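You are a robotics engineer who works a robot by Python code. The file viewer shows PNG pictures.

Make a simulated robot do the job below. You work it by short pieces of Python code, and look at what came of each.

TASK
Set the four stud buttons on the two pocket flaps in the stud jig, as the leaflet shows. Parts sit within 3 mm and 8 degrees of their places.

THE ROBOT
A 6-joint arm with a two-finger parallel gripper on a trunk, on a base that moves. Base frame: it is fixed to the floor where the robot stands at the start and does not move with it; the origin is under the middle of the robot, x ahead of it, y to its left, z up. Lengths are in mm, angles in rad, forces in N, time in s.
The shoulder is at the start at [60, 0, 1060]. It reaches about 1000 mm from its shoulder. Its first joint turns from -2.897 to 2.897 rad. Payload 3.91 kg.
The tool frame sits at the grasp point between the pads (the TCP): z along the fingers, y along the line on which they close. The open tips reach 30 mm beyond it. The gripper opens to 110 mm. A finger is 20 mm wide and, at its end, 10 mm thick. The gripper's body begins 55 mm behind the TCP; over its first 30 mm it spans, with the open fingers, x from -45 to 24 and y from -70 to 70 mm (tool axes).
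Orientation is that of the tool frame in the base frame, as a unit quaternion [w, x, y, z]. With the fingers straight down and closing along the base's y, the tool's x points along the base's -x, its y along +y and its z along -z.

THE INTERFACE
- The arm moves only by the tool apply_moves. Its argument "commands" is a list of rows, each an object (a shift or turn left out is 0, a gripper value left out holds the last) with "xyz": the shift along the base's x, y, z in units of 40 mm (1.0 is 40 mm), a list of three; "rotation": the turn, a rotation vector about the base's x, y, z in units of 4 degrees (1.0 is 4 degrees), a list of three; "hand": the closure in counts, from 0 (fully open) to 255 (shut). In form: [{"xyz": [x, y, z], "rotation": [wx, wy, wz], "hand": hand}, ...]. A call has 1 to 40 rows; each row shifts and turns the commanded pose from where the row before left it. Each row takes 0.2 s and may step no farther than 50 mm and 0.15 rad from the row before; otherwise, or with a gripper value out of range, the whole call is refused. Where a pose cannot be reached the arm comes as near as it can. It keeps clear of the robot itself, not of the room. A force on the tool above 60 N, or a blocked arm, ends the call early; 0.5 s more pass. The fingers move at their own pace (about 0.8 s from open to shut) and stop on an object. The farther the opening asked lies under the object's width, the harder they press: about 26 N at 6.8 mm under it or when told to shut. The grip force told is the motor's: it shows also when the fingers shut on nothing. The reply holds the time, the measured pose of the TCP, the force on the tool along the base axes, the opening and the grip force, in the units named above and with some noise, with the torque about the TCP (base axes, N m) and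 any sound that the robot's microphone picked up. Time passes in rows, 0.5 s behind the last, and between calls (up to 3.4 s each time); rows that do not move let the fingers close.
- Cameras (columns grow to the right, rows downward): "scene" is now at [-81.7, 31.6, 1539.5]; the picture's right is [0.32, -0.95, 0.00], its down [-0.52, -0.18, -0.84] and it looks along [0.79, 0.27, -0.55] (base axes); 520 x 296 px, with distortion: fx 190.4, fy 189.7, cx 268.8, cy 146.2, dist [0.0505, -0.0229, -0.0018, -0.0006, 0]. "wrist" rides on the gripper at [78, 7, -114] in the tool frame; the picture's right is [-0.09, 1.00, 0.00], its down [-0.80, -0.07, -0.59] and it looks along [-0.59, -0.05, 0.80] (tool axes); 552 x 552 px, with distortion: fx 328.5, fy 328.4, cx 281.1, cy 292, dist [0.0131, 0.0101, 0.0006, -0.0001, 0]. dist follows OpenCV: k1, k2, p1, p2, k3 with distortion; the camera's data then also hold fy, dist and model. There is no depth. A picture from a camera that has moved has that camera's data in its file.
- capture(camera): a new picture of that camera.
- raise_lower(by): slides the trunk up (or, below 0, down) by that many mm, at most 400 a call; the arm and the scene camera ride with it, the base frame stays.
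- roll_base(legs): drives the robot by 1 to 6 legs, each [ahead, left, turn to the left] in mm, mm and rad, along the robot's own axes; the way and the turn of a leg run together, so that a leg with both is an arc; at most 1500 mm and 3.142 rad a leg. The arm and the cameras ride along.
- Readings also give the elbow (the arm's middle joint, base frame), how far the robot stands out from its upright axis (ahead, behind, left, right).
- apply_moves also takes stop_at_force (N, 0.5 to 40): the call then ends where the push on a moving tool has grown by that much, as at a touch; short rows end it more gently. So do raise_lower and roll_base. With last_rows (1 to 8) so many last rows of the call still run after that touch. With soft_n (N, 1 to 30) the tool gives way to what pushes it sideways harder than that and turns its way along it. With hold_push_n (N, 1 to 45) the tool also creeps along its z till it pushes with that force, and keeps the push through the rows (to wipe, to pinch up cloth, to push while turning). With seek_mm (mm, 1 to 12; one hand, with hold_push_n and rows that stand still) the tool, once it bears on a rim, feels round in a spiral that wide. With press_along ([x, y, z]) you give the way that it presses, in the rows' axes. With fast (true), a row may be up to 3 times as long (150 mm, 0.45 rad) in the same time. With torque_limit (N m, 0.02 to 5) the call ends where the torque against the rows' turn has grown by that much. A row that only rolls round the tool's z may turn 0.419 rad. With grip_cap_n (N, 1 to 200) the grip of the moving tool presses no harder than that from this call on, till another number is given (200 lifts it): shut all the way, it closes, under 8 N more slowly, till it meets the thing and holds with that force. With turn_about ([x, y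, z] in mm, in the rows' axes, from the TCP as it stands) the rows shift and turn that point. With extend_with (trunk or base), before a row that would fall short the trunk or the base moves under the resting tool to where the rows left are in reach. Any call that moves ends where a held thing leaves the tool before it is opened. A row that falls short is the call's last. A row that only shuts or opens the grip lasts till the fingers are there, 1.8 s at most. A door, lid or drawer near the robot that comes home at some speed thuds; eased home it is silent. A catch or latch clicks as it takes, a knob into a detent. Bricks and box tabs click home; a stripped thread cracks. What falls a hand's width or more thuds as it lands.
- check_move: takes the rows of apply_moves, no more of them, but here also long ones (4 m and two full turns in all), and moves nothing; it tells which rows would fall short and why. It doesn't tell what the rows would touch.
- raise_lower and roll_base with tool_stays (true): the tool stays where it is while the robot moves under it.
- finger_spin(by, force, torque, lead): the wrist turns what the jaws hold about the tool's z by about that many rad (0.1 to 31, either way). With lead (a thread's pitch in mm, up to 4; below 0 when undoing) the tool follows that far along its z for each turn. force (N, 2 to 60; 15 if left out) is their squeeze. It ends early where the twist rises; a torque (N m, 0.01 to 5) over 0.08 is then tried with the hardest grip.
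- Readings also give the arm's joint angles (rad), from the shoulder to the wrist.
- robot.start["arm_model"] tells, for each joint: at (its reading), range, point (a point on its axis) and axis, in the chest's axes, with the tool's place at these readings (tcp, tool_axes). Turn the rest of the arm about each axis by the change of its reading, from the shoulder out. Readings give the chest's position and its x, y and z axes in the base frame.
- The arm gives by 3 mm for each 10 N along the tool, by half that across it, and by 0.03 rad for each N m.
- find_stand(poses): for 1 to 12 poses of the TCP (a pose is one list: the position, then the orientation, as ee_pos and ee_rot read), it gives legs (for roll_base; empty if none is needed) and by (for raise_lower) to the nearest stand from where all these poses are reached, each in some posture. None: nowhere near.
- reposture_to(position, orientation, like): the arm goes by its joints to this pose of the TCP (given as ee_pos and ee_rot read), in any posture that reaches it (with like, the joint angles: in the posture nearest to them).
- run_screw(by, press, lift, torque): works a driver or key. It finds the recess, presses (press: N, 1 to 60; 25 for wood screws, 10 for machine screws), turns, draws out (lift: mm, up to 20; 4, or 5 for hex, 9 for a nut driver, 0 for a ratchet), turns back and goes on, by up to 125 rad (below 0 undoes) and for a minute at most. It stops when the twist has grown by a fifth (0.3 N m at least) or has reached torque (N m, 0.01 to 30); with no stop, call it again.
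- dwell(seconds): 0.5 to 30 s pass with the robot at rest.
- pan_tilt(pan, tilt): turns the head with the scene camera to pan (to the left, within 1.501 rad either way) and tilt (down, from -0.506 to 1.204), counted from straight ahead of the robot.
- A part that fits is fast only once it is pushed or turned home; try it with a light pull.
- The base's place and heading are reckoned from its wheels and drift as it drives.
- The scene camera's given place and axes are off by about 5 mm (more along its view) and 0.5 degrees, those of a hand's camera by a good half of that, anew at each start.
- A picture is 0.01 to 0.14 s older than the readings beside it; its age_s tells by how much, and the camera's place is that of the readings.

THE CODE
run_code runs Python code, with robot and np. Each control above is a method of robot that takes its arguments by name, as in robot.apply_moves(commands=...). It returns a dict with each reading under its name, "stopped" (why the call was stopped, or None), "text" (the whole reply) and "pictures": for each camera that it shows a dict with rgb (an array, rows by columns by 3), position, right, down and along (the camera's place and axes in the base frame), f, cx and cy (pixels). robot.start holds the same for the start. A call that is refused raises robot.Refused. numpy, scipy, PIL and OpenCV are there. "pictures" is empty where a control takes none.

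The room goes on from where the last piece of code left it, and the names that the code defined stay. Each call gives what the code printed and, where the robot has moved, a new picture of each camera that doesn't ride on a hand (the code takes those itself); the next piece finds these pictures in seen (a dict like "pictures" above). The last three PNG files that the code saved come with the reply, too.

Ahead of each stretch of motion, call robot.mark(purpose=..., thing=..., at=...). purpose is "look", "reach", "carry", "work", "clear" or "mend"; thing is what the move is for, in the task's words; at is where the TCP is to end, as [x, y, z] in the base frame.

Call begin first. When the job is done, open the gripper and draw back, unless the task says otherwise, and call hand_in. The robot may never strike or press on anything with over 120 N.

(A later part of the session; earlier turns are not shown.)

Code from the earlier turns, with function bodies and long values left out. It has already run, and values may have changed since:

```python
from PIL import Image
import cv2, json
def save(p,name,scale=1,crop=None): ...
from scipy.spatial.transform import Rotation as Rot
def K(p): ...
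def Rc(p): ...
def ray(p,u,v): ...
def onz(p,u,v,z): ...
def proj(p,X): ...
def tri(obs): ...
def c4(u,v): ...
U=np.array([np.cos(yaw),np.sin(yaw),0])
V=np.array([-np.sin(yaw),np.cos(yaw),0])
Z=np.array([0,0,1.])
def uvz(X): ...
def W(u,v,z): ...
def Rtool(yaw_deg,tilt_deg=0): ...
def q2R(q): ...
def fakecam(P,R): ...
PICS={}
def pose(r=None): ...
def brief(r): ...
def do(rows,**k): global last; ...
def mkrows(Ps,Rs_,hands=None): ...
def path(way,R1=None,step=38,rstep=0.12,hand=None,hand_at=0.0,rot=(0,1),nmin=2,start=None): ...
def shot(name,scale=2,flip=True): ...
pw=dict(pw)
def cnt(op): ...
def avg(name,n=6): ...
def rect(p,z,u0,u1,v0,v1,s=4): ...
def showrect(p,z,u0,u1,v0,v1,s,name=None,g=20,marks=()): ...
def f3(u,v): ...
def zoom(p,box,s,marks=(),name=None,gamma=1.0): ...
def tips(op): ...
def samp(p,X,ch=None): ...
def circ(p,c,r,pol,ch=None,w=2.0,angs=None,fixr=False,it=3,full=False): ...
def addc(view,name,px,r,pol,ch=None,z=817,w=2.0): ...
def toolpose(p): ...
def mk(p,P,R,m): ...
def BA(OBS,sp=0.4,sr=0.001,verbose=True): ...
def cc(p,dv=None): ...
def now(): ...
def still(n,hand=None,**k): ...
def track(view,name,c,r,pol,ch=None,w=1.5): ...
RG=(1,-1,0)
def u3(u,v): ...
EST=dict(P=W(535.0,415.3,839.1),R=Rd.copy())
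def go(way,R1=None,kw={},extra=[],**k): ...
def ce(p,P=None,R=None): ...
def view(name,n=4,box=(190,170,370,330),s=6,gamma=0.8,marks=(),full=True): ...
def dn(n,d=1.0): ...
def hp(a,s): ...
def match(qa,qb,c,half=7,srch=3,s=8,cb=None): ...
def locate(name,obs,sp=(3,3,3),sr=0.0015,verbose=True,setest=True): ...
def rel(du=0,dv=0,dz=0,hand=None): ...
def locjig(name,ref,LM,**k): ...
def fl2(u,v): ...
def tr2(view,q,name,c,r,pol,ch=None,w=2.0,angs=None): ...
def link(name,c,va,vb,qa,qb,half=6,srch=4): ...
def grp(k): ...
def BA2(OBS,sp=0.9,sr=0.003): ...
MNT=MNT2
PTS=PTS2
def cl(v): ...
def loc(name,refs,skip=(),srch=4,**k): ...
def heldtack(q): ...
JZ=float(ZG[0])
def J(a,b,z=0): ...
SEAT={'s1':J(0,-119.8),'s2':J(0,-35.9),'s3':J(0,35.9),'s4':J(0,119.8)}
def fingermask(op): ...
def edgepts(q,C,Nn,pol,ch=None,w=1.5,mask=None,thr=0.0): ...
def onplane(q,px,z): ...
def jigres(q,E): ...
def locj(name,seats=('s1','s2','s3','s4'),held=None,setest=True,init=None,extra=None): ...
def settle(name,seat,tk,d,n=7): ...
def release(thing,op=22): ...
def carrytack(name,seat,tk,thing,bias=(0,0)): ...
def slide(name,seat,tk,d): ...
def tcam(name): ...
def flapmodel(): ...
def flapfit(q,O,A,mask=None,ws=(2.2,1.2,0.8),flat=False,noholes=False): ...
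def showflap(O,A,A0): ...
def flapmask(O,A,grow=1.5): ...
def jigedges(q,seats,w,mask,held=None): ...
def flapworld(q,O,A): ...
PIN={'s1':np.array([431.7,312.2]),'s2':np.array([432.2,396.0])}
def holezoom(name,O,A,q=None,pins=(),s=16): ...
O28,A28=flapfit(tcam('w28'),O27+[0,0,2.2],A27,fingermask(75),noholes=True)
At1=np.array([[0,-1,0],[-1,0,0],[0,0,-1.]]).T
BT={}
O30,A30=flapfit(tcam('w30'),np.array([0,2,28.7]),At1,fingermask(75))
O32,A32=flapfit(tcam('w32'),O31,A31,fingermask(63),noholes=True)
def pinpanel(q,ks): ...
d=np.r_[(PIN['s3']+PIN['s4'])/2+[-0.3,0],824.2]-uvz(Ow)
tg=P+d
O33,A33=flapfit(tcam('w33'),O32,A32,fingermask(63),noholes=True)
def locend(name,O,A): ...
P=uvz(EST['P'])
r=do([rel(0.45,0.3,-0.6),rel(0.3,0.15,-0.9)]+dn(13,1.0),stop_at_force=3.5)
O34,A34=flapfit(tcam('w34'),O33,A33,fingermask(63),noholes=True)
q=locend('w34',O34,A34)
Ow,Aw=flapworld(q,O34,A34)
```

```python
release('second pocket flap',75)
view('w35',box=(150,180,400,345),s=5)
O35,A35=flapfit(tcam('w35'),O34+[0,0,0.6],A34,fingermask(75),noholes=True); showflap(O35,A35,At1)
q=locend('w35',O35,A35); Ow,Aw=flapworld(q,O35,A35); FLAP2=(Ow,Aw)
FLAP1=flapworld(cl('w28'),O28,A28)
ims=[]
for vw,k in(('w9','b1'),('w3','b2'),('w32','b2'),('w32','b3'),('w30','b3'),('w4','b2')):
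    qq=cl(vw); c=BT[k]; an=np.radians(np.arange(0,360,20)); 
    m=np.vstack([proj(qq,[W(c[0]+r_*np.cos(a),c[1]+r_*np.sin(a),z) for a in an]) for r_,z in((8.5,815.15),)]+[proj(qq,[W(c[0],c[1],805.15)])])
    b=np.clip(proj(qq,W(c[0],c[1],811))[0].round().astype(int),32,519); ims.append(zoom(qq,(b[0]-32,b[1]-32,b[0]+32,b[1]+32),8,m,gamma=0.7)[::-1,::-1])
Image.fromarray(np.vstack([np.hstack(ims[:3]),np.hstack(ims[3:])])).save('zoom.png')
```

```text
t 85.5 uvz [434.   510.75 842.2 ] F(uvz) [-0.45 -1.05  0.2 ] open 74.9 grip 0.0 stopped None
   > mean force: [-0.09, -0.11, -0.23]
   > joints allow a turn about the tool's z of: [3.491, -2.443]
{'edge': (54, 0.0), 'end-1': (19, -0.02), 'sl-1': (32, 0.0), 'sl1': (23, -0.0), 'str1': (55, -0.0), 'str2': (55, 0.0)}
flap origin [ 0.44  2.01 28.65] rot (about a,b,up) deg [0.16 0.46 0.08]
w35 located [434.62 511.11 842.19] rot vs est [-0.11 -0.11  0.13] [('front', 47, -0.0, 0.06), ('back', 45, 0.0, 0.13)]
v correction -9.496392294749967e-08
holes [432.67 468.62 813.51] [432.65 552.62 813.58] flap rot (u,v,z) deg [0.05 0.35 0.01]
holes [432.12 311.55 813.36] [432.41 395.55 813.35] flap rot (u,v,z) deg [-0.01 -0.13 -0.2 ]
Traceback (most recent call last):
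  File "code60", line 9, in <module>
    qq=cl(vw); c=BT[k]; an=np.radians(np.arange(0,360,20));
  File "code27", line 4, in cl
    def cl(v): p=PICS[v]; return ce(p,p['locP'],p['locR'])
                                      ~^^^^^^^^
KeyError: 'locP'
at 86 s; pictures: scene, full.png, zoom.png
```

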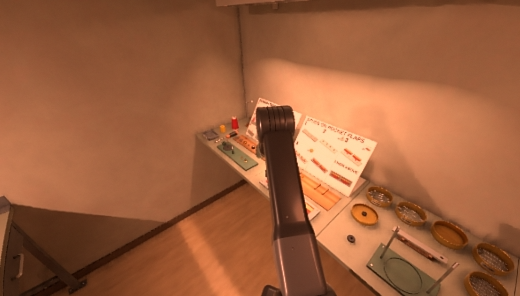

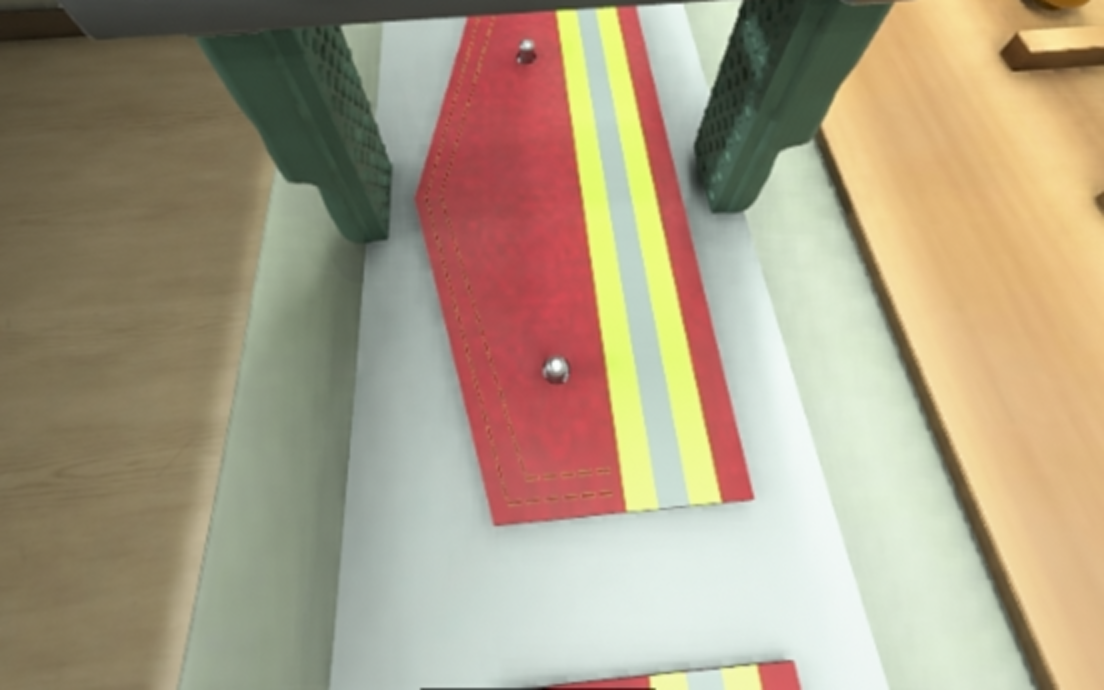

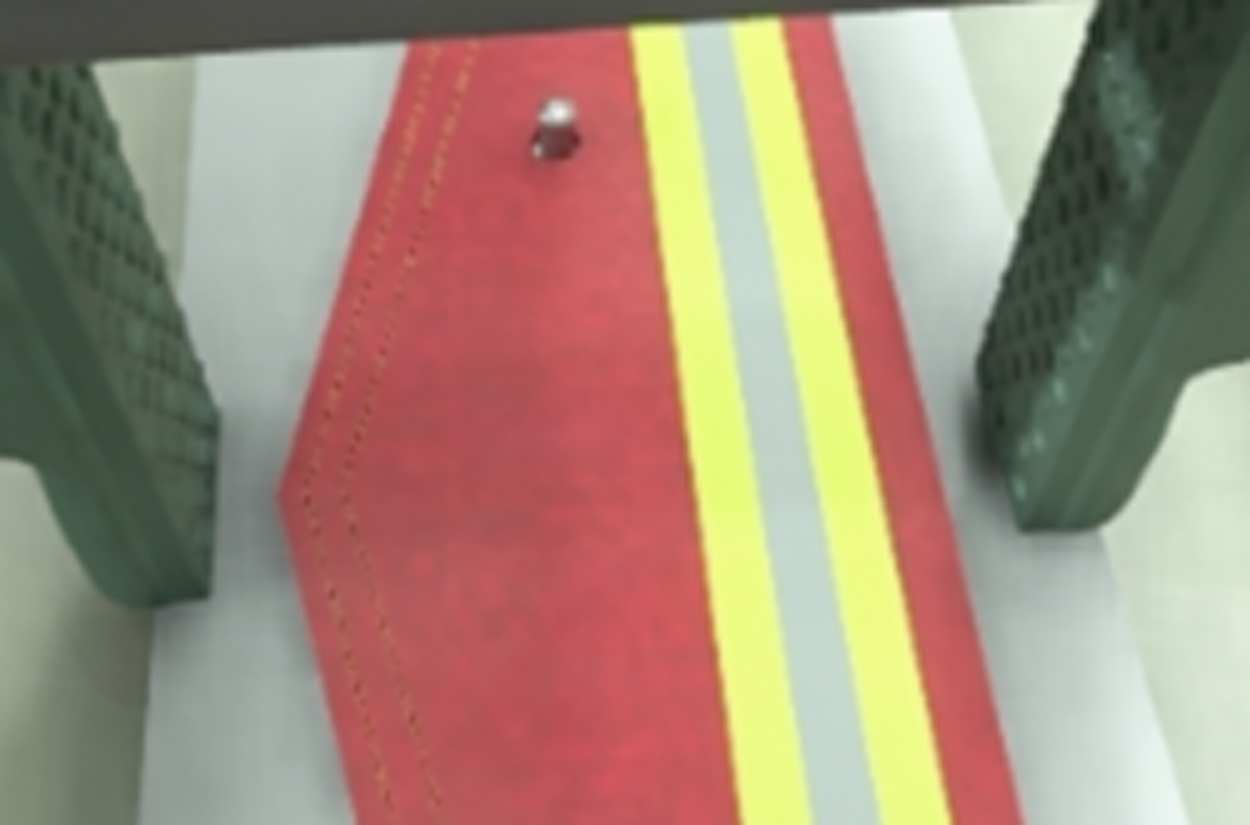

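```python
PICS['w30']['locR']=PICS['w29']['locR']; PICS['w30']['locP']=W(*((PTS['hL1']+PTS['hL2'])/2))+[0,0,0.2]-PICS['w30']['locR']@O30
ims=[]
for vw,k in(('w9','b1'),('w3','b2'),('w32','b2'),('w32','b3'),('w30','b3'),('w29','b2')):
    qq=cl(vw); c=BT[k]; an=np.radians(np.arange(0,360,20)); 
    m=np.vstack([proj(qq,[W(c[0]+r_*np.cos(a),c[1]+r_*np.sin(a),z) for a in an]) for r_,z in((8.5,815.15),)]+[proj(qq,[W(c[0],c[1],805.15)])])
    b=np.clip(proj(qq,W(c[0],c[1],811))[0].round().astype(int),32,519); ims.append(zoom(qq,(b[0]-32,b[1]-32,b[0]+32,b[1]+32),8,m,gamma=0.7)[::-1,::-1])
Image.fromarray(np.vstack([np.hstack(ims[:3]),np.hstack(ims[3:])])).save('zoom.png')
```

```text
at 86 s; pictures: zoom.png
```

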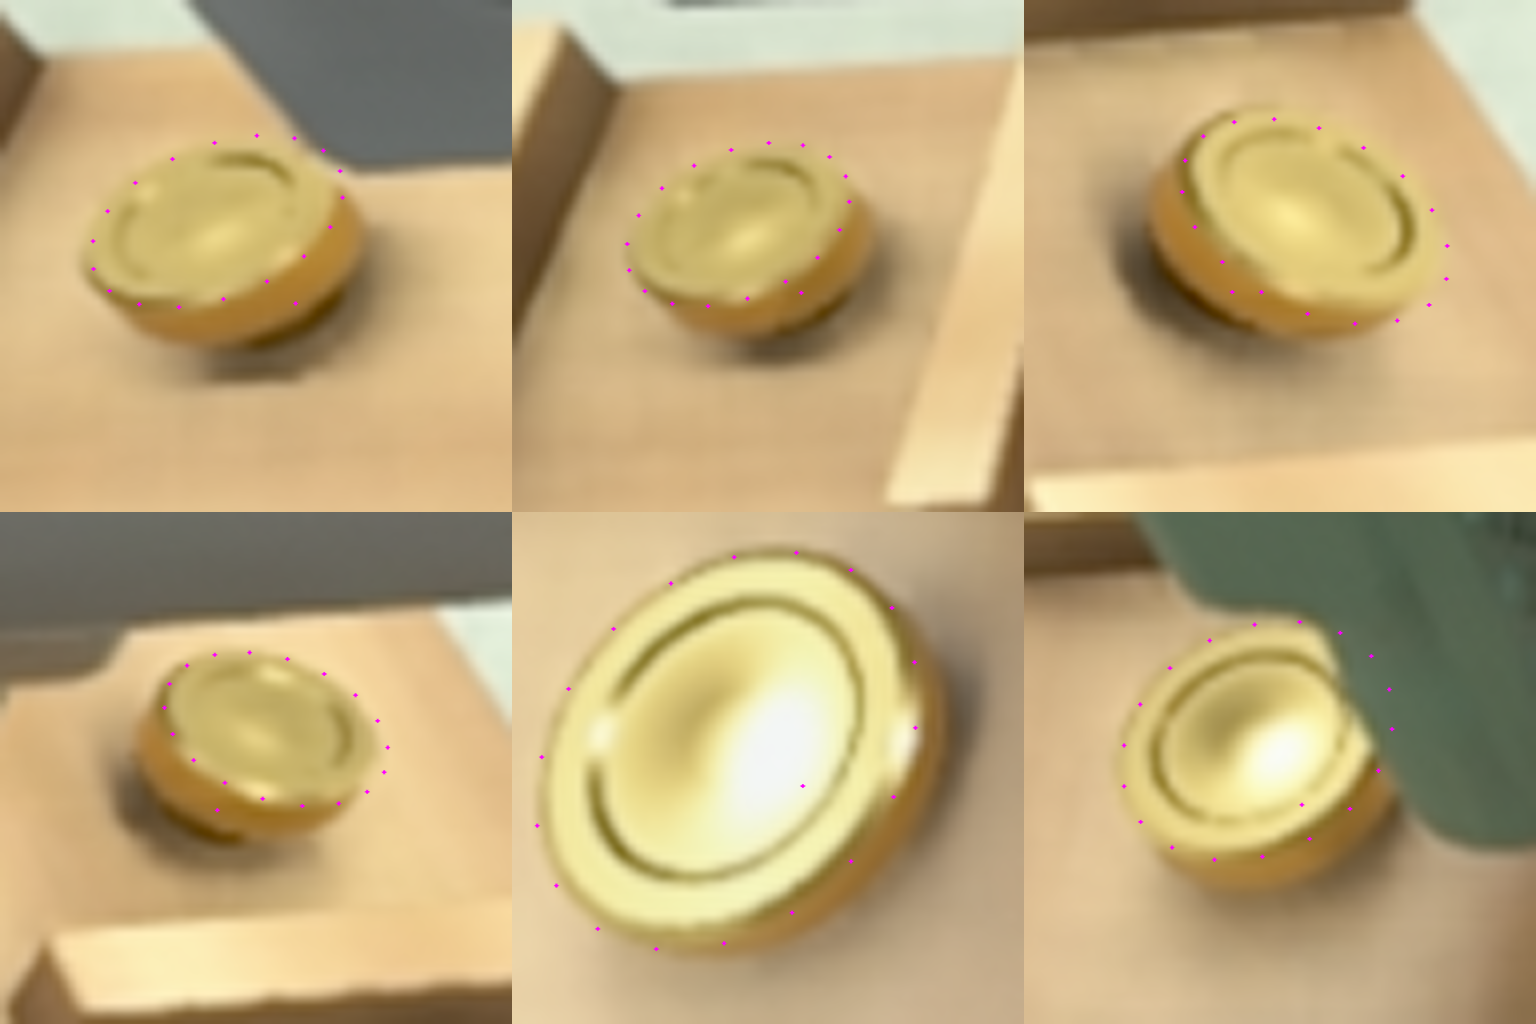

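```python
P=uvz(EST['P']); b=(597.8,603.7)
robot.mark(purpose='reach',thing='first stud button',at=W(*b,840).tolist())
go([(P[0],P[1],905),(*b,905),(*b,858)],step=42,hand=cnt(29),hand_at=0.3)
view('w36')
```

```text
t 88.4 uvz [597.35 603.01 859.7 ] F(uvz) [-0.71  0.87  0.9 ] open 28.7 grip 0.0 stopped None
   > joints allow a turn about the tool's z of: [3.665, -2.269]
   est [597.8 603.7 858. ] cam-TCP [597.1  603.23 859.63] rot err [-0.45 -0.05  0.19] 8 rows [1.0, 1.7, -0.003]
at 88 s; pictures: scene, full.png, zoom.png
```

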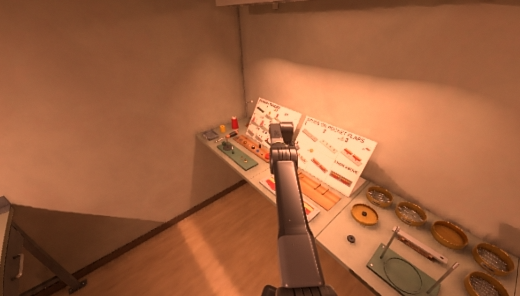

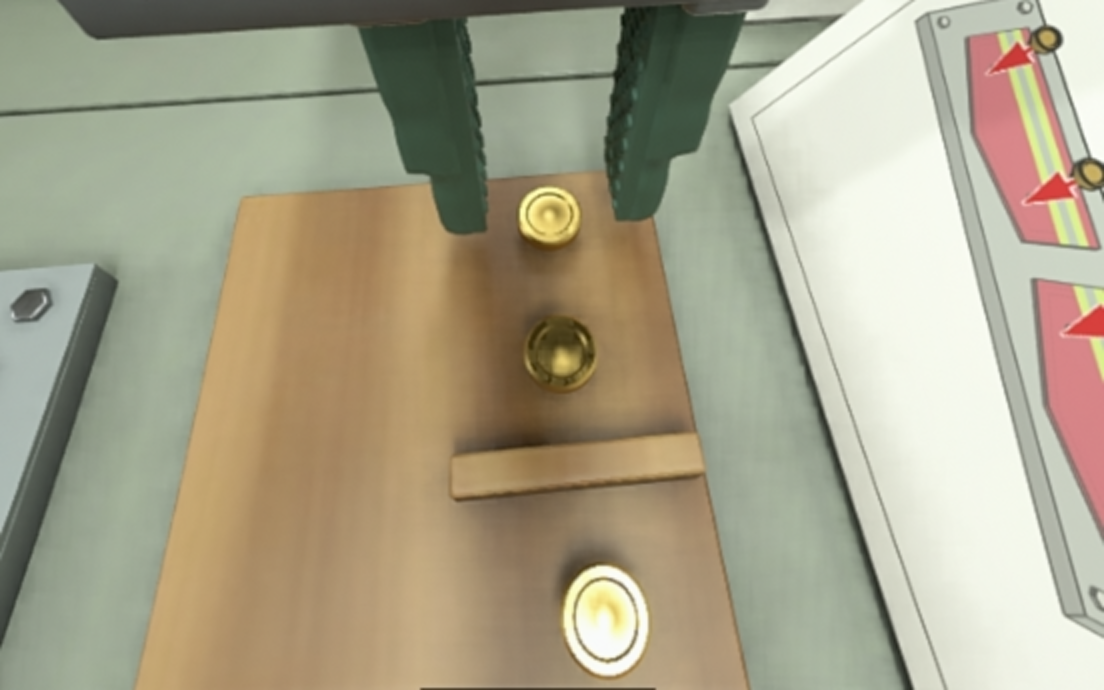

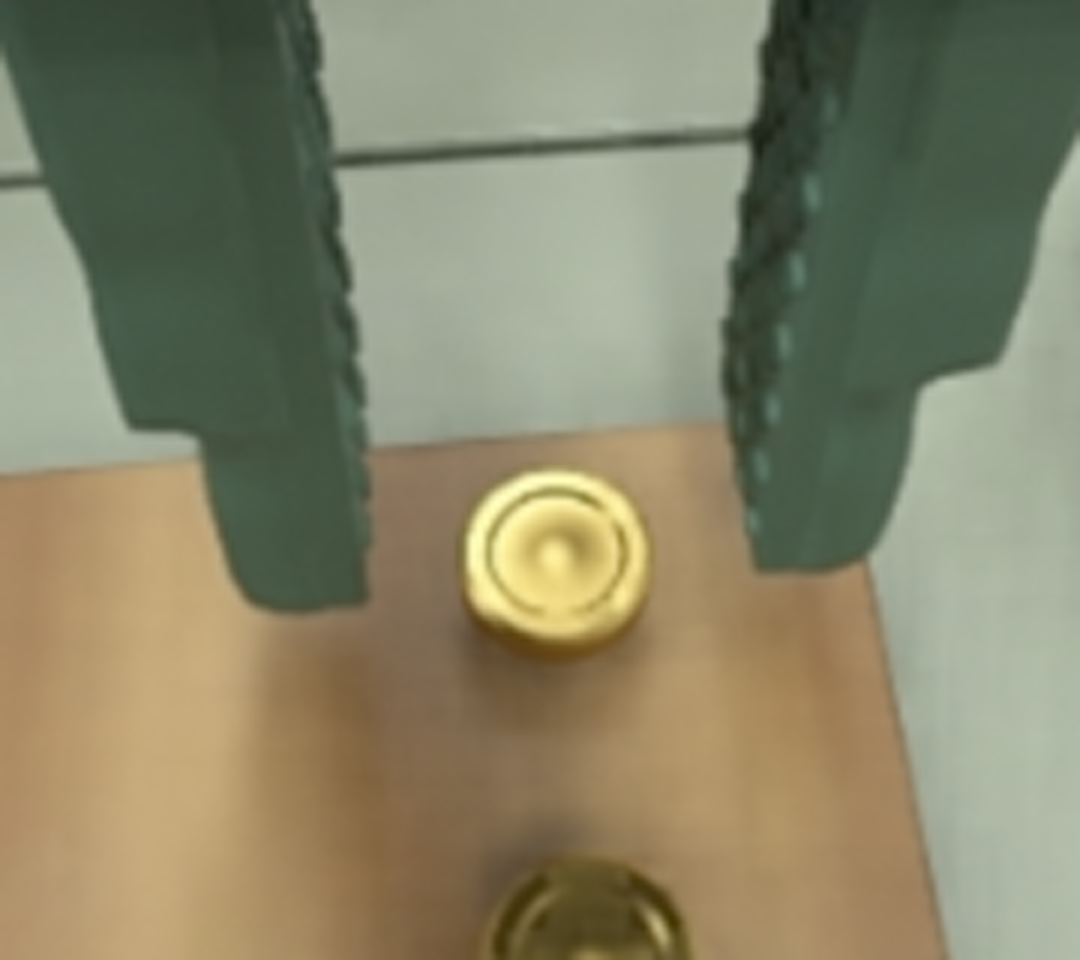

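```python
def ring(q,c,w=1.5,r=6.0,angs=None,fixr=False): return circ(q,c,r,0,(0.5,0.5,0),w,angs,fixr)
p=PICS['w36']; Pm,Rm=toolpose(p); q=ce(p,0.5*(Pm+p['estP']),Rot.from_matrix([Rm,p['estR']]).mean().as_matrix())
for vw,qq,ks in(('w29',cl('w29'),('b2','b3','b4')),('w30',cl('w30'),('b3','b4')),('w36',q,('b2','b3','b4')),('w3',cl('w3'),('b1','b2')),('w2',cl('w2'),('b1','b2','b3','b4'))):
    for k in ks: 
        c,r_,e,n=ring(qq,BT[k],1.2); print(vw,k,c,round(r_,2),round(e,2),n)
a=showrect(cl('w29'),815,560,640,500,630,8,g=10); b=showrect(q,815,560,640,500,630,8,g=10)
Image.fromarray(np.vstack([a,b])).save('a.png'); print(uvz(q['P']))
```

```text
w29 b2 [600.55 519.86 815.  ] 5.91 0.05 59
w29 b3 [597.19 568.69 815.  ] 5.91 0.0 58
w29 b4 [597.73 603.67 815.  ] 5.91 0.01 58
w30 b3 [597.18 568.71 815.  ] 5.91 0.01 57
w30 b4 [597.74 603.69 815.  ] 5.92 0.0 49
w36 b2 [600.78 520.37 815.  ] 5.85 0.0 60
w36 b3 [596.64 568.92 815.  ] 6.35 0.15 56
w36 b4 [598.22 603.72 815.  ] 5.89 0.05 60
w3 b1 [597.05 467.44 815.  ] 5.78 0.06 56
w3 b2 [600.61 520.41 815.  ] 5.8 0.09 56
w2 b1 [597.04 467.25 815.  ] 5.74 0.05 51
w2 b2 [600.43 520.37 815.  ] 5.8 0.09 44
w2 b3 [597.19 569.19 815.  ] 5.86 0.1 57
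w2 b4 [598.03 604.35 815.  ] 5.96 0.17 56
[597.45 603.46 858.82]
at 88 s; pictures: a.png
```

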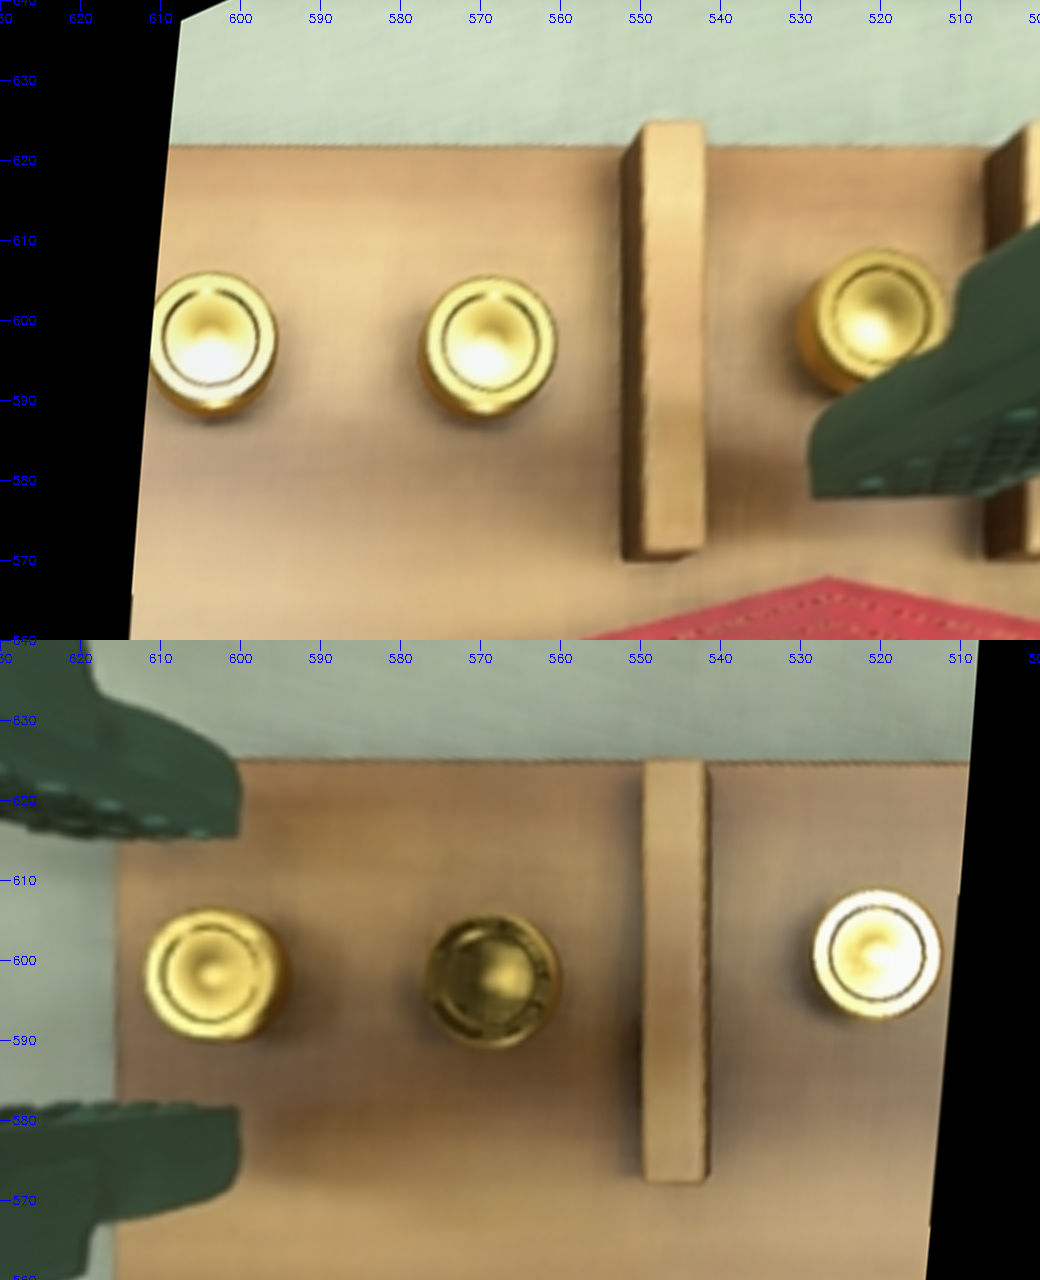

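```python
BZ=815.1
BT=dict(b1=np.array([597.05,467.2,BZ]),b2=np.array([600.55,520.0,BZ]),b3=np.array([597.2,568.75,BZ]),b4=np.array([597.75,603.7,BZ]))
def locrings(name,ks,patches=()):
    p=PICS[name]; Pm,Rm=toolpose(p); p['estP']=0.5*(Pm+p['estP']); p['estR']=Rot.from_matrix([Rm,p['estR']]).mean().as_matrix(); q=ce(p); obs=[]
    for k in ks:
        c,r_,e,n=circ(q,BT[k],8.4,-1,(0.5,0.5,0),2.2,fixr=True) if False else ring(q,BT[k],1.6,5.9,fixr=True); print(k,c,round(e,2),n); obs.append((BT[k],proj(q,W(*c))[0]))
    for c,rv in patches:
        c=np.array(c,float); uv=proj(q,W(*c))[0]
        if not(10<uv[0]<542 and 10<uv[1]<325): continue
        m,sc=match(cl(rv),q,c,half=5,srch=3); print(c,m,round(sc,2))
        if sc>0.7: obs.append((c,proj(q,W(*m))[0]))
    return locate(name,obs,sp=(2,2,1.5))
q=locrings('w36',('b2','b4'))
def graspbutton(k,thing):
    tg=(BT[k][0],BT[k][1],840.3)
    robot.mark(purpose='reach',thing=thing,at=W(*tg).tolist())
    go([(tg[0],tg[1],849),tg],step=8,extra=[rel(),rel(hand=255),rel(hand=255),rel(hand=255)],kw=dict(grip_cap_n=200))
graspbutton('b4','first stud button')
view('w37',box=(230,195,330,285),s=11)
```

```text
b2 [600.78 520.38 815.1 ] 0.05 60
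b4 [598.21 603.67 815.1 ] 0.05 60
located [597.03 603.12 859.57] shift [-0.43 -0.35  0.76] rot(uvz) [-0.01  0.    0.07] res px [0.1  0.14]
t 90.6 uvz [598.42 604.17 839.8 ] F(uvz) [-0.41  0.12  0.9 ] open 16.1 grip 26.4 stopped None
   > mean force: [-0.13, 0.09, -0.09]
   > joints allow a turn about the tool's z of: [3.665, -2.269]
   est [597.75 603.7  840.3 ] cam-TCP [599.29 602.86 840.39] rot err [-0.07  0.04  0.26] 8 rows [1.0, 1.7, -0.003]
at 91 s; pictures: scene, full.png, zoom.png
```

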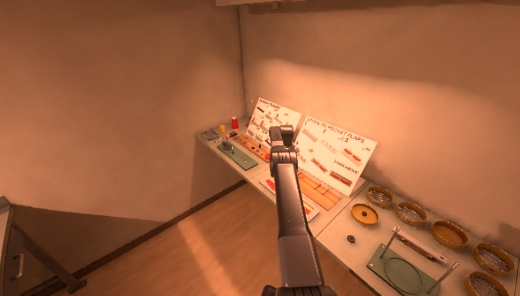

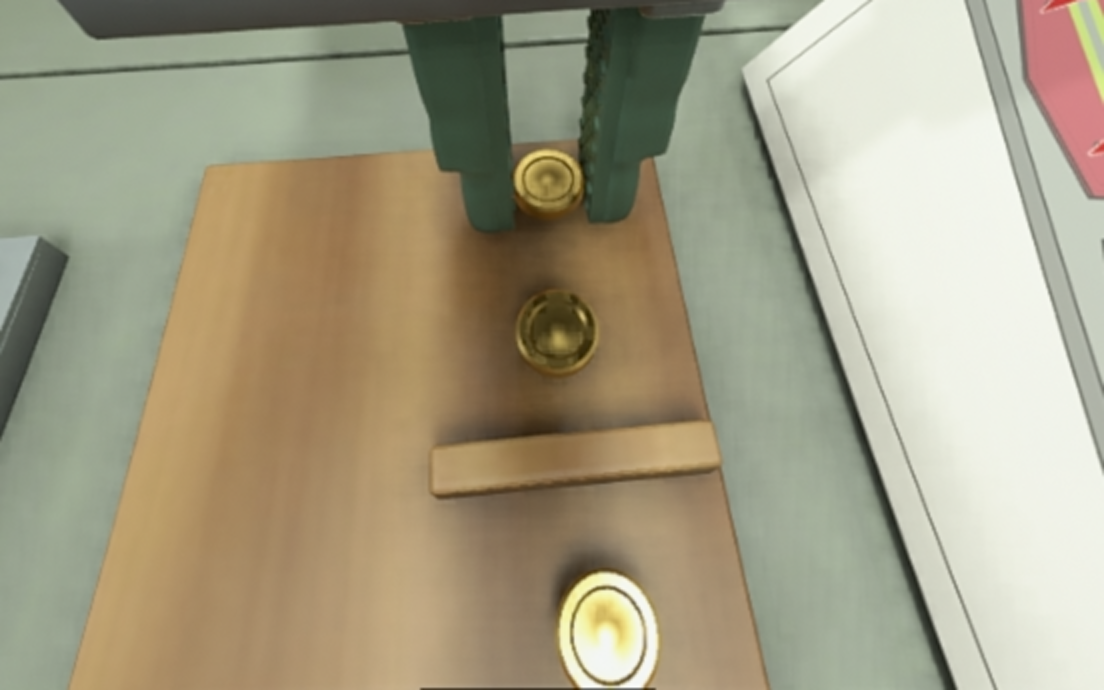

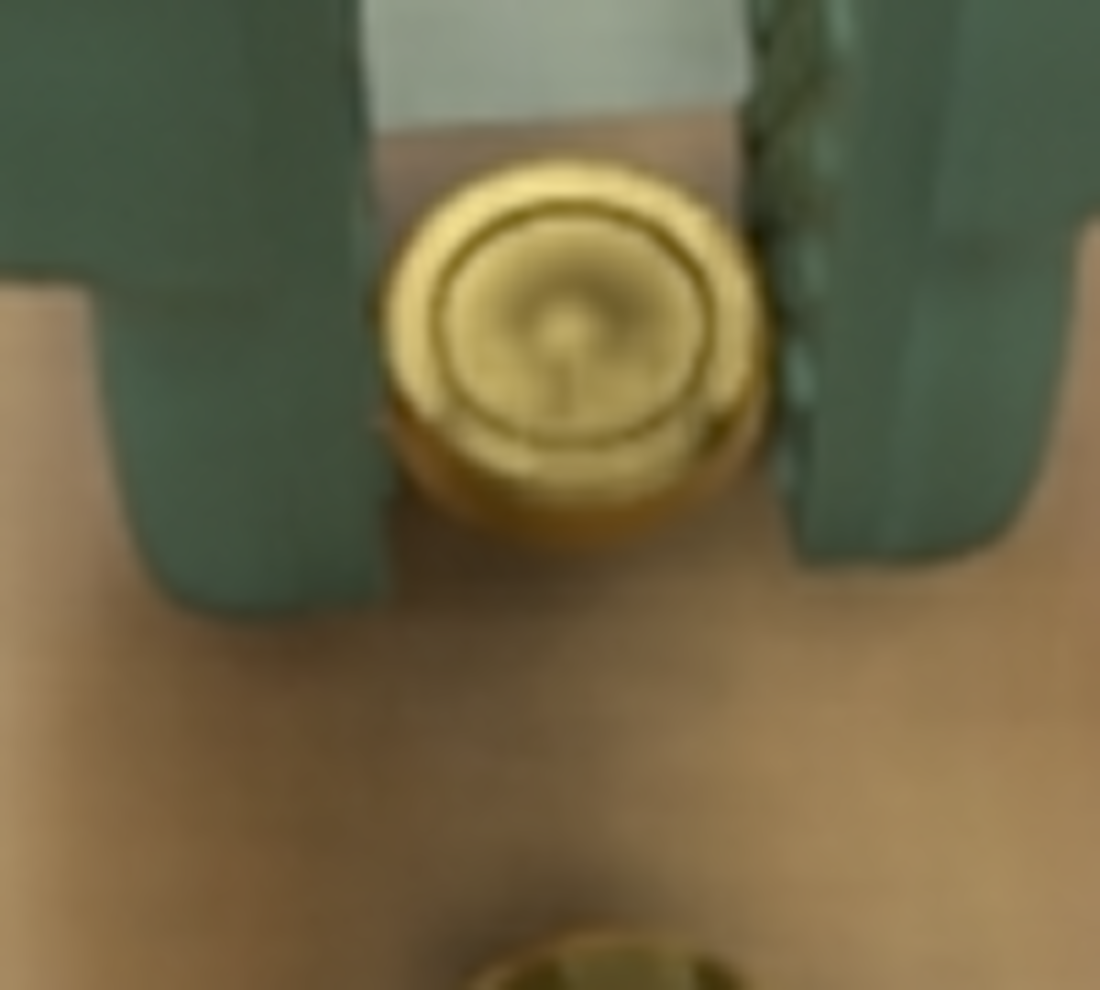

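```python
PATCH=[((571.3,549.6,815),'w36'),((571.3,542,815),'w36'),((625,549.6,815),'w36'),((511,615.5,805.2),'w36'),((597.2,568.75,BZ),'w36'),((481.7,602,811),'w36')]
q=locrings('w37',('b2',),PATCH)
def heldbutton(q,z=None,t0=None):
    P=uvz(q['P']); c0=(P[0],P[1],BZ) if t0 is None else uvz(q['P']+q['R']@t0)
    c,r_,e,n,pts=circ(q,c0,5.9,0,(0.5,0.5,0),1.5,full=True); t=q['R'].T@(W(*c)-q['P'])
    d=pts-c[:2]; an=np.arctan2(d[:,1],d[:,0]); rr=np.linalg.norm(d,axis=1); ok=np.abs(rr-r_)<0.3
    co=np.linalg.lstsq(np.c_[np.ones(ok.sum()),np.cos(2*an[ok]),np.sin(2*an[ok]),np.cos(an[ok]),np.sin(an[ok])],rr[ok],rcond=None)[0]
    print('button',c,'r',round(r_,2),round(e,2),n,'tool',t,'ru,rv',round(co[0]+co[1],3),round(co[0]-co[1],3),'skew',round(co[2],3)); return t
bt=heldbutton(q)
def pintop(q,c,z=820.0,w=1.0):
    im=rect(q,z,c[0]-2.5,c[0]+2.5,c[1]-2.5,c[1]+2.5,20).min(2); m=(im>0.5*(im.max()+np.percentile(im,50))).astype(np.uint8)
    n,lab,st,ce_=cv2.connectedComponentsWithStats(m); i=1+st[1:,4].argmax(); return np.array([c[0]+2.5-(ce_[i][1]+0.5)/20,c[1]+2.5-(ce_[i][0]+0.5)/20]),round(2*np.sqrt(st[i,4]/np.pi)/20,2)
for z in(819.5,820,820.5):
    print(z,'w35',pintop(cl('w35'),(432.5,468.3),z),pintop(cl('w35'),(432.6,552.2),z),'w28',pintop(cl('w28'),(432.2,311.8),z),pintop(cl('w28'),(432.6,395.5),z))
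```

```text
b2 [600.57 519.   815.1 ] 0.04 60
[571.3 549.6 815. ] [571.17 548.64 815.  ] 0.97
[571.3 542.  815. ] [571.23 541.11 815.  ] 0.99
[625.  549.6 815. ] [625.04 548.74 815.  ] 0.98
[511.  615.5 805.2] [510.65 614.74 805.2 ] 0.87
[597.2  568.75 815.1 ] [597.4  568.07 815.1 ] 0.75
[481.7 602.  811. ] [481.1  601.59 811.  ] 0.97
located [598.51 604.25 839.74] shift [-0.02  0.97 -0.6 ] rot(uvz) [ 0.   -0.04  0.01] res px [0.02 0.3  0.09 0.26 0.35 0.41 0.35]
button [598.67 604.27 815.1 ] r 5.91 0.01 60 tool [-0.04 -0.14 24.64] ru,rv 5.928 5.888 skew -0.003
819.5 w35 (array([432.35, 467.97]), np.float64(2.42)) (array([432.84, 552.01]), np.float64(2.35)) w28 (array([432.19, 311.43]), np.float64(2.52)) (array([432.47, 395.4 ]), np.float64(2.39))
820 w35 (array([432.33, 467.84]), np.float64(2.43)) (array([432.82, 551.57]), np.float64(2.35)) w28 (array([432.23, 311.88]), np.float64(2.52)) (array([432.51, 395.53]), np.float64(2.38))
820.5 w35 (array([432.31, 467.71]), np.float64(2.43)) (array([432.79, 551.13]), np.float64(2.39)) w28 (array([432.27, 312.33]), np.float64(2.51)) (array([432.54, 395.67]), np.float64(2.38))
at 91 s; pictures: none, as the robot has not moved
```

```python
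PIN['s4']=np.array([432.8,551.95]); PIN['s3']=np.array([432.35,467.95]); PIN['s2']=np.array([432.5,395.45]); PIN['s1']=np.array([432.2,311.6])
def carrybutton(name,k,bt,thing):
    off=uvz(EST['R']@bt); tg=(PIN[k][0]-off[0],PIN[k][1]-off[1],819.8+10+bt[2]+3.0); P=uvz(EST['P'])
    robot.mark(purpose='carry',thing=thing,at=W(tg[0],tg[1],813.4+10+bt[2]).tolist())
    go([(P[0],P[1],892),(tg[0],tg[1],895),(tg[0],tg[1],880),tg],step=34)
    return view(name,box=(220,185,340,295),s=9)
q=carrybutton('w38','s4',bt,'first stud button')
```

```text
t 92.8 uvz [430.94 552.15 858.2 ] F(uvz) [ 0.83  0.57 -0.1 ] open 16.1 grip 25.9 stopped None
   > joints allow a turn about the tool's z of: [3.491, -2.443]
   est [432.66 551.91 857.44] cam-TCP [431.43 549.87 857.94] rot err [-0.13  0.04  0.2 ] 9 rows [1.0, 1.7, -0.003]
at 93 s; pictures: scene, full.png, zoom.png
```

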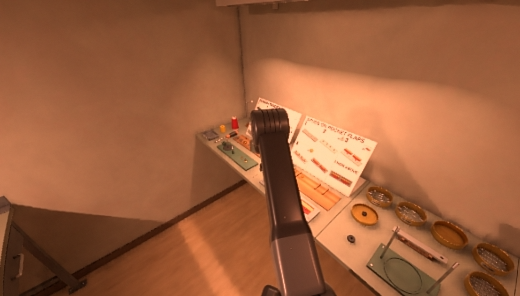

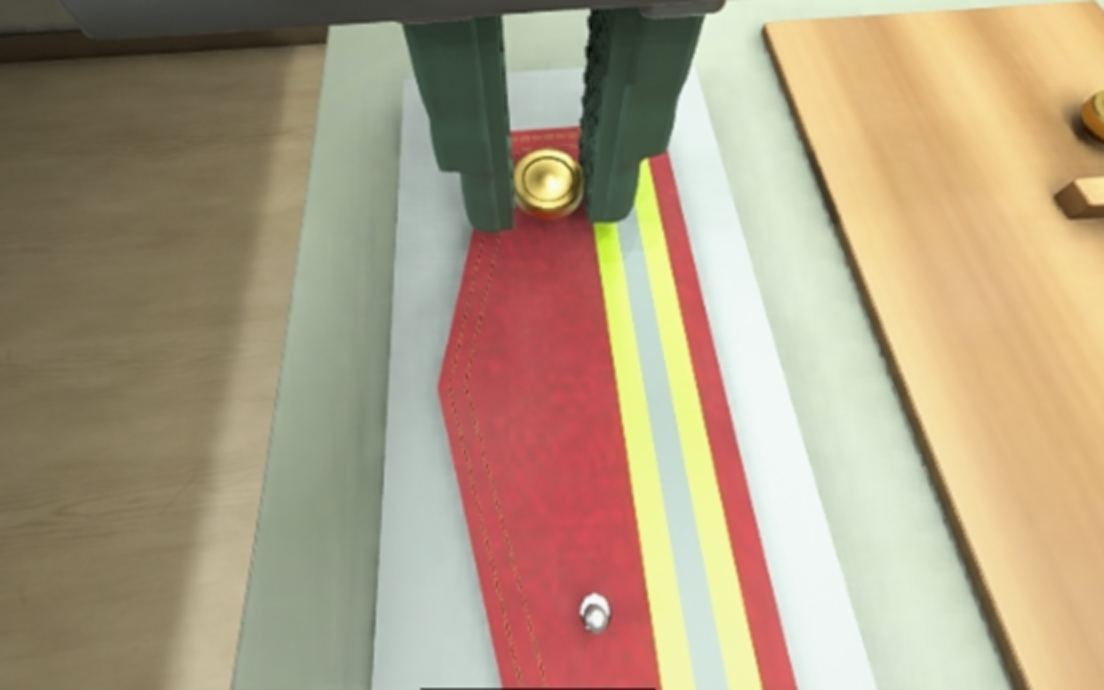

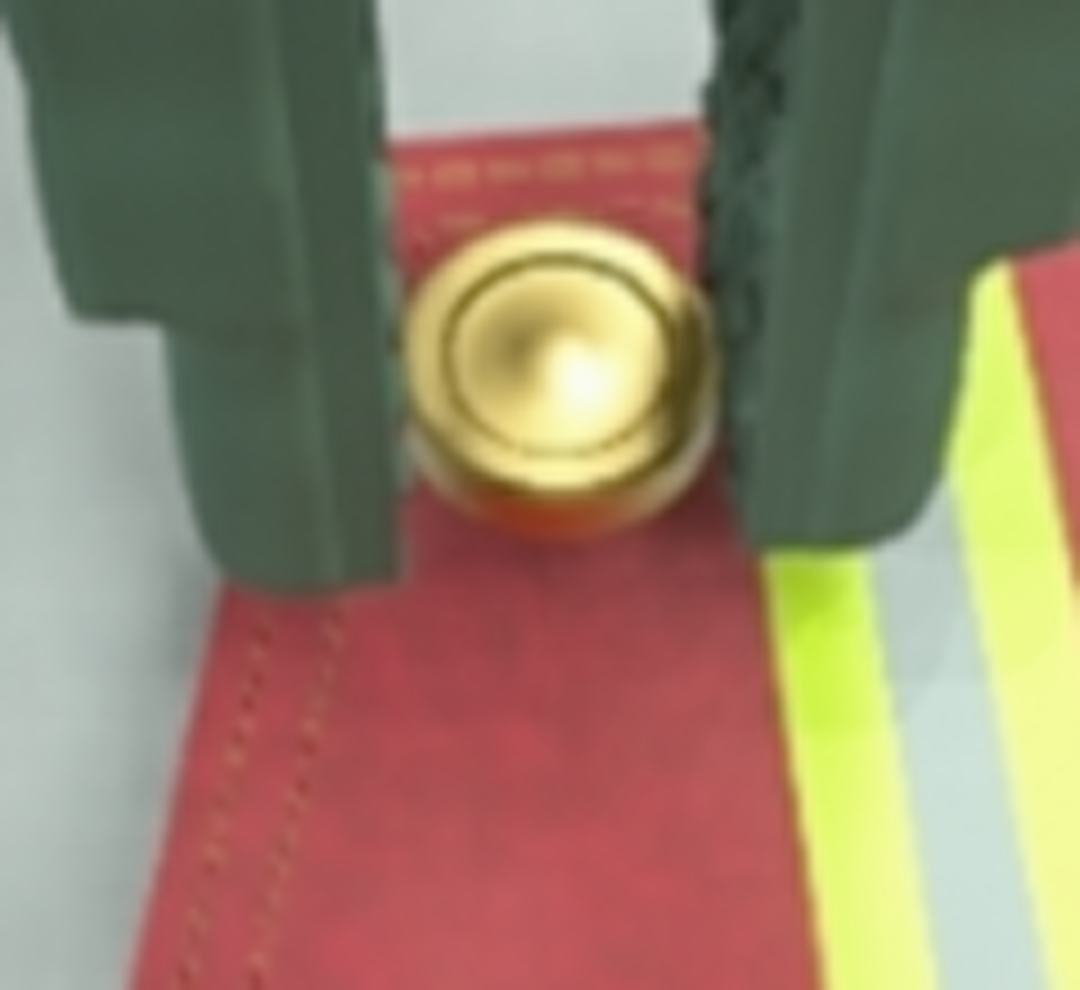

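```python
def btmask(op=16.1):
    m=fingermask(op); t=mk(pw,np.zeros(3),np.eye(3),MNT); an=np.linspace(0,6.3,24)
    pts=[[9.5*np.cos(a),9.5*np.sin(a),z] for a in an for z in(23,31)]
    cv2.fillConvexPoly(m,cv2.convexHull(proj(t,pts).round().astype(np.int32)),1); return m
FL1=np.c_[U,V,Z]
def flapintool(name,F,**k):
    p=PICS[name]; Pm,Rm=toolpose(p); P=0.5*(Pm+p['estP']); R=p['estR']
    O,A=flapfit(tcam(name),R.T@(F[0]-P),R.T@F[1],btmask(p['open']),noholes=True,**k); showflap(O,A,At1)
    Rw=F[1]@A.T; Pw=F[0]-Rw@O; p['locP'],p['locR']=Pw,Rw; print('located by flap',uvz(Pw),'rot vs est',np.degrees(uvz(Rot.from_matrix(Rw@R.T).as_rotvec()))); return cl(name)
FLAP2=(W(432.66,510.5,813.4),Rot.from_euler('z',0.0,degrees=True).as_matrix()@FL1)
q=flapintool('w38',FLAP2); bt2=heldbutton(q,t0=bt)
print('s3 pin',pintop(q,PIN['s3'],819.7))
mouth=uvz(q['P']+q['R']@(bt2+[0,0,10])); print('mouth',mouth,'pin-mouth',PIN['s4']-mouth[:2])
a=showrect(q,813.4,424,440,460,476,40,g=2,marks=[(432.66,468.5,2.5)]); b=showrect(q,819.7,424,440,460,476,40,g=2,marks=[(*PIN['s3'],2)])
c_=showrect(cl('w35'),813.4,424,440,544,560,40,g=2,marks=[(432.66,552.6,2.5)]); d_=showrect(cl('w35'),819.7,424,440,544,560,40,g=2,marks=[(*PIN['s4'],2)])
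Image.fromarray(np.vstack([np.hstack([a,b]),np.hstack([c_,d_])])).save('a.png')
```

```text
{'edge': (49, -0.0), 'end1': (16, 0.0), 'sl-1': (24, 0.0), 'sl1': (16, 0.0), 'str1': (49, -0.0), 'str2': (43, 0.0)}
flap origin [40.15 -1.69 44.1 ] rot (about a,b,up) deg [0.18 0.78 0.06]
located by flap [430.42 550.79 857.35] rot vs est [-0.18 -0.77  0.14]
button [430.91 550.76 832.71] r 5.93 0.05 60 tool [-0.05 -0.16 24.64] ru,rv 5.965 5.889 skew 0.017
s3 pin (array([432.17, 468.04]), np.float64(2.36))
mouth [431.04 550.73 822.71] pin-mouth [1.76 1.22]
at 93 s; pictures: a.png
```

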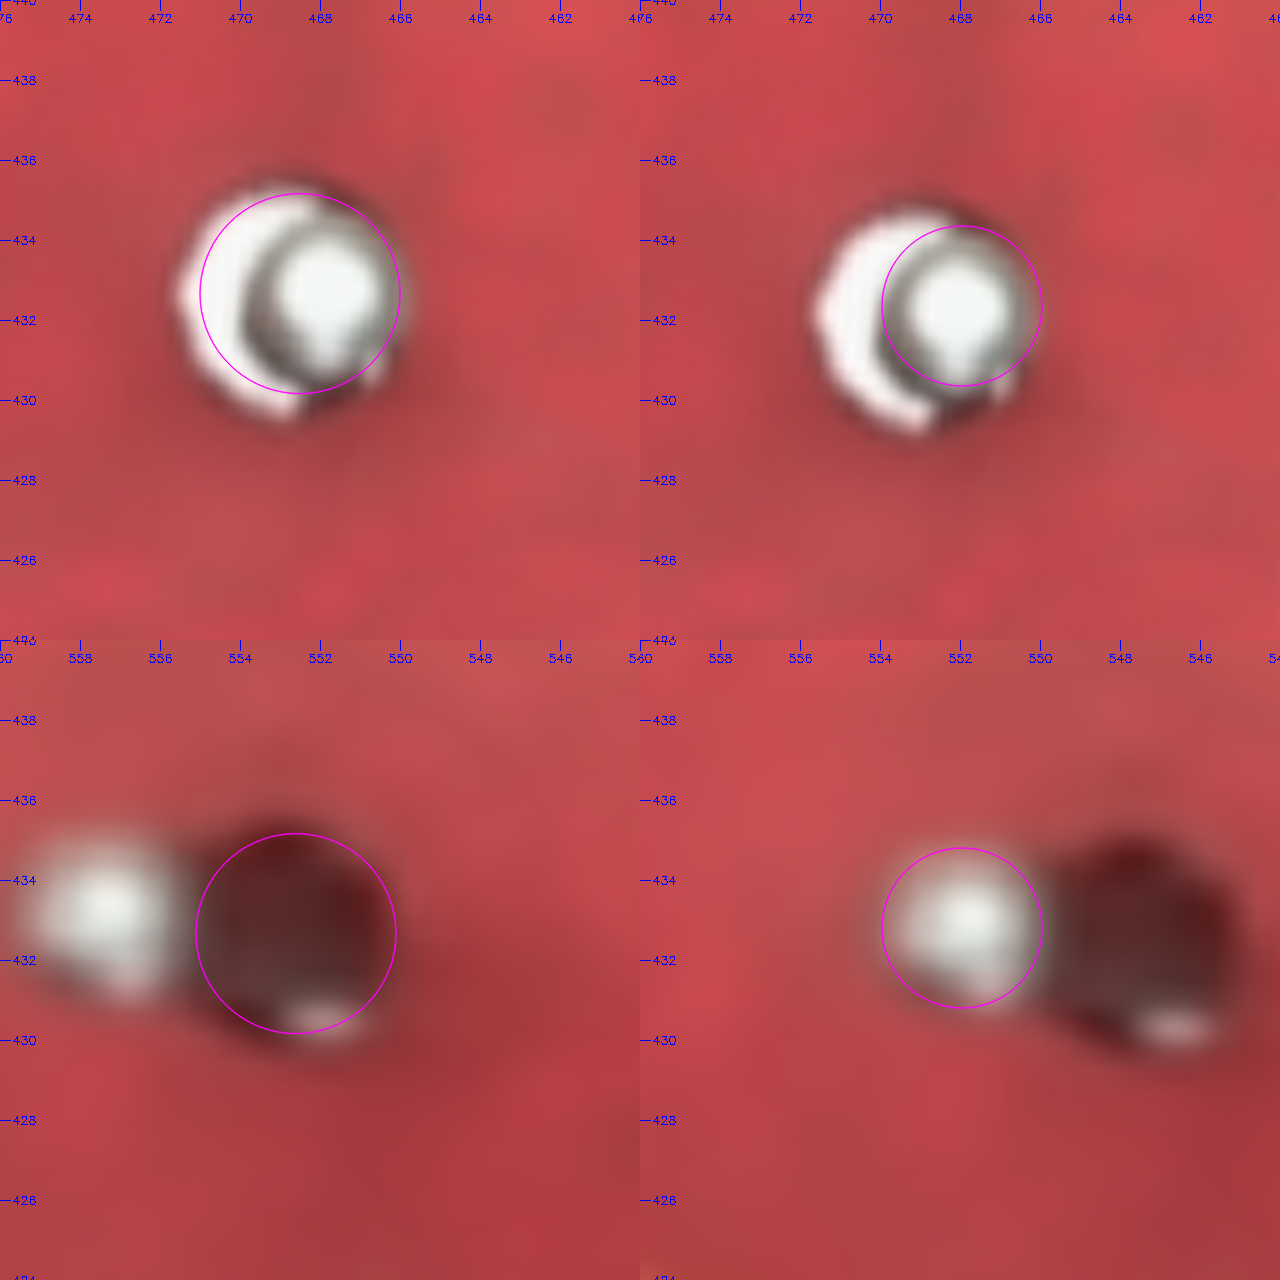

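```python
def checkb(name,k,F,bt):
    view(name,box=(220,185,340,295),s=9); q=flapintool(name,F); b2=heldbutton(q,t0=bt)
    mouth=uvz(q['P']+q['R']@(b2+[0,0,10])); print('mouth',mouth,'pin-mouth',PIN[k]-mouth[:2],'gap to flap',round(mouth[2]-813.4,2)); EST['P']=q['P'].copy(); return q,b2
P=uvz(q['P'])
r=do([rel(0.9,0.6,-0.4),rel(0.6,0.45,-0.6)]+dn(13,0.8),stop_at_force=6)
EST['P']=W(P[0]+1.5,P[1]+1.05,uvz(r['ee_pos'])[2])
q,b2=checkb('w39','s4',FLAP2,bt)
```

```text
t 96.6 uvz [434.1  551.62 847.5 ] F(uvz) [-2.52  0.43  0.9 ] open 16.1 grip 25.9 stopped stopped in row 15: the force on the tool changed by as much as was asked; the commanded pose now lies on the row's line, as far along as the tool got
   > joints allow a turn about the tool's z of: [3.491, -2.443]
   > heard: snap
   > stopped in row 15: the force on the tool changed by as much as was asked; the commanded pose now lies on the row's line, as far along as the tool got
{'edge': (46, 0.0), 'end1': (14, 0.02), 'sl-1': (22, -0.01), 'sl1': (18, -0.0), 'str1': (46, 0.0), 'str2': (41, 0.0)}
flap origin [41.82  0.29 34.68] rot (about a,b,up) deg [ 0.11  0.56 -0.12]
located by flap [432.53 552.39 848.  ] rot vs est [-0.11 -0.56  0.32]
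button [432.92 552.38 823.36] r 5.93 0.04 60 tool [-0.04 -0.15 24.64] ru,rv 5.964 5.892 skew 0.01
mouth [433.01 552.36 813.36] pin-mouth [-0.21 -0.41] gap to flap -0.04
at 97 s; pictures: scene, full.png, zoom.png
```

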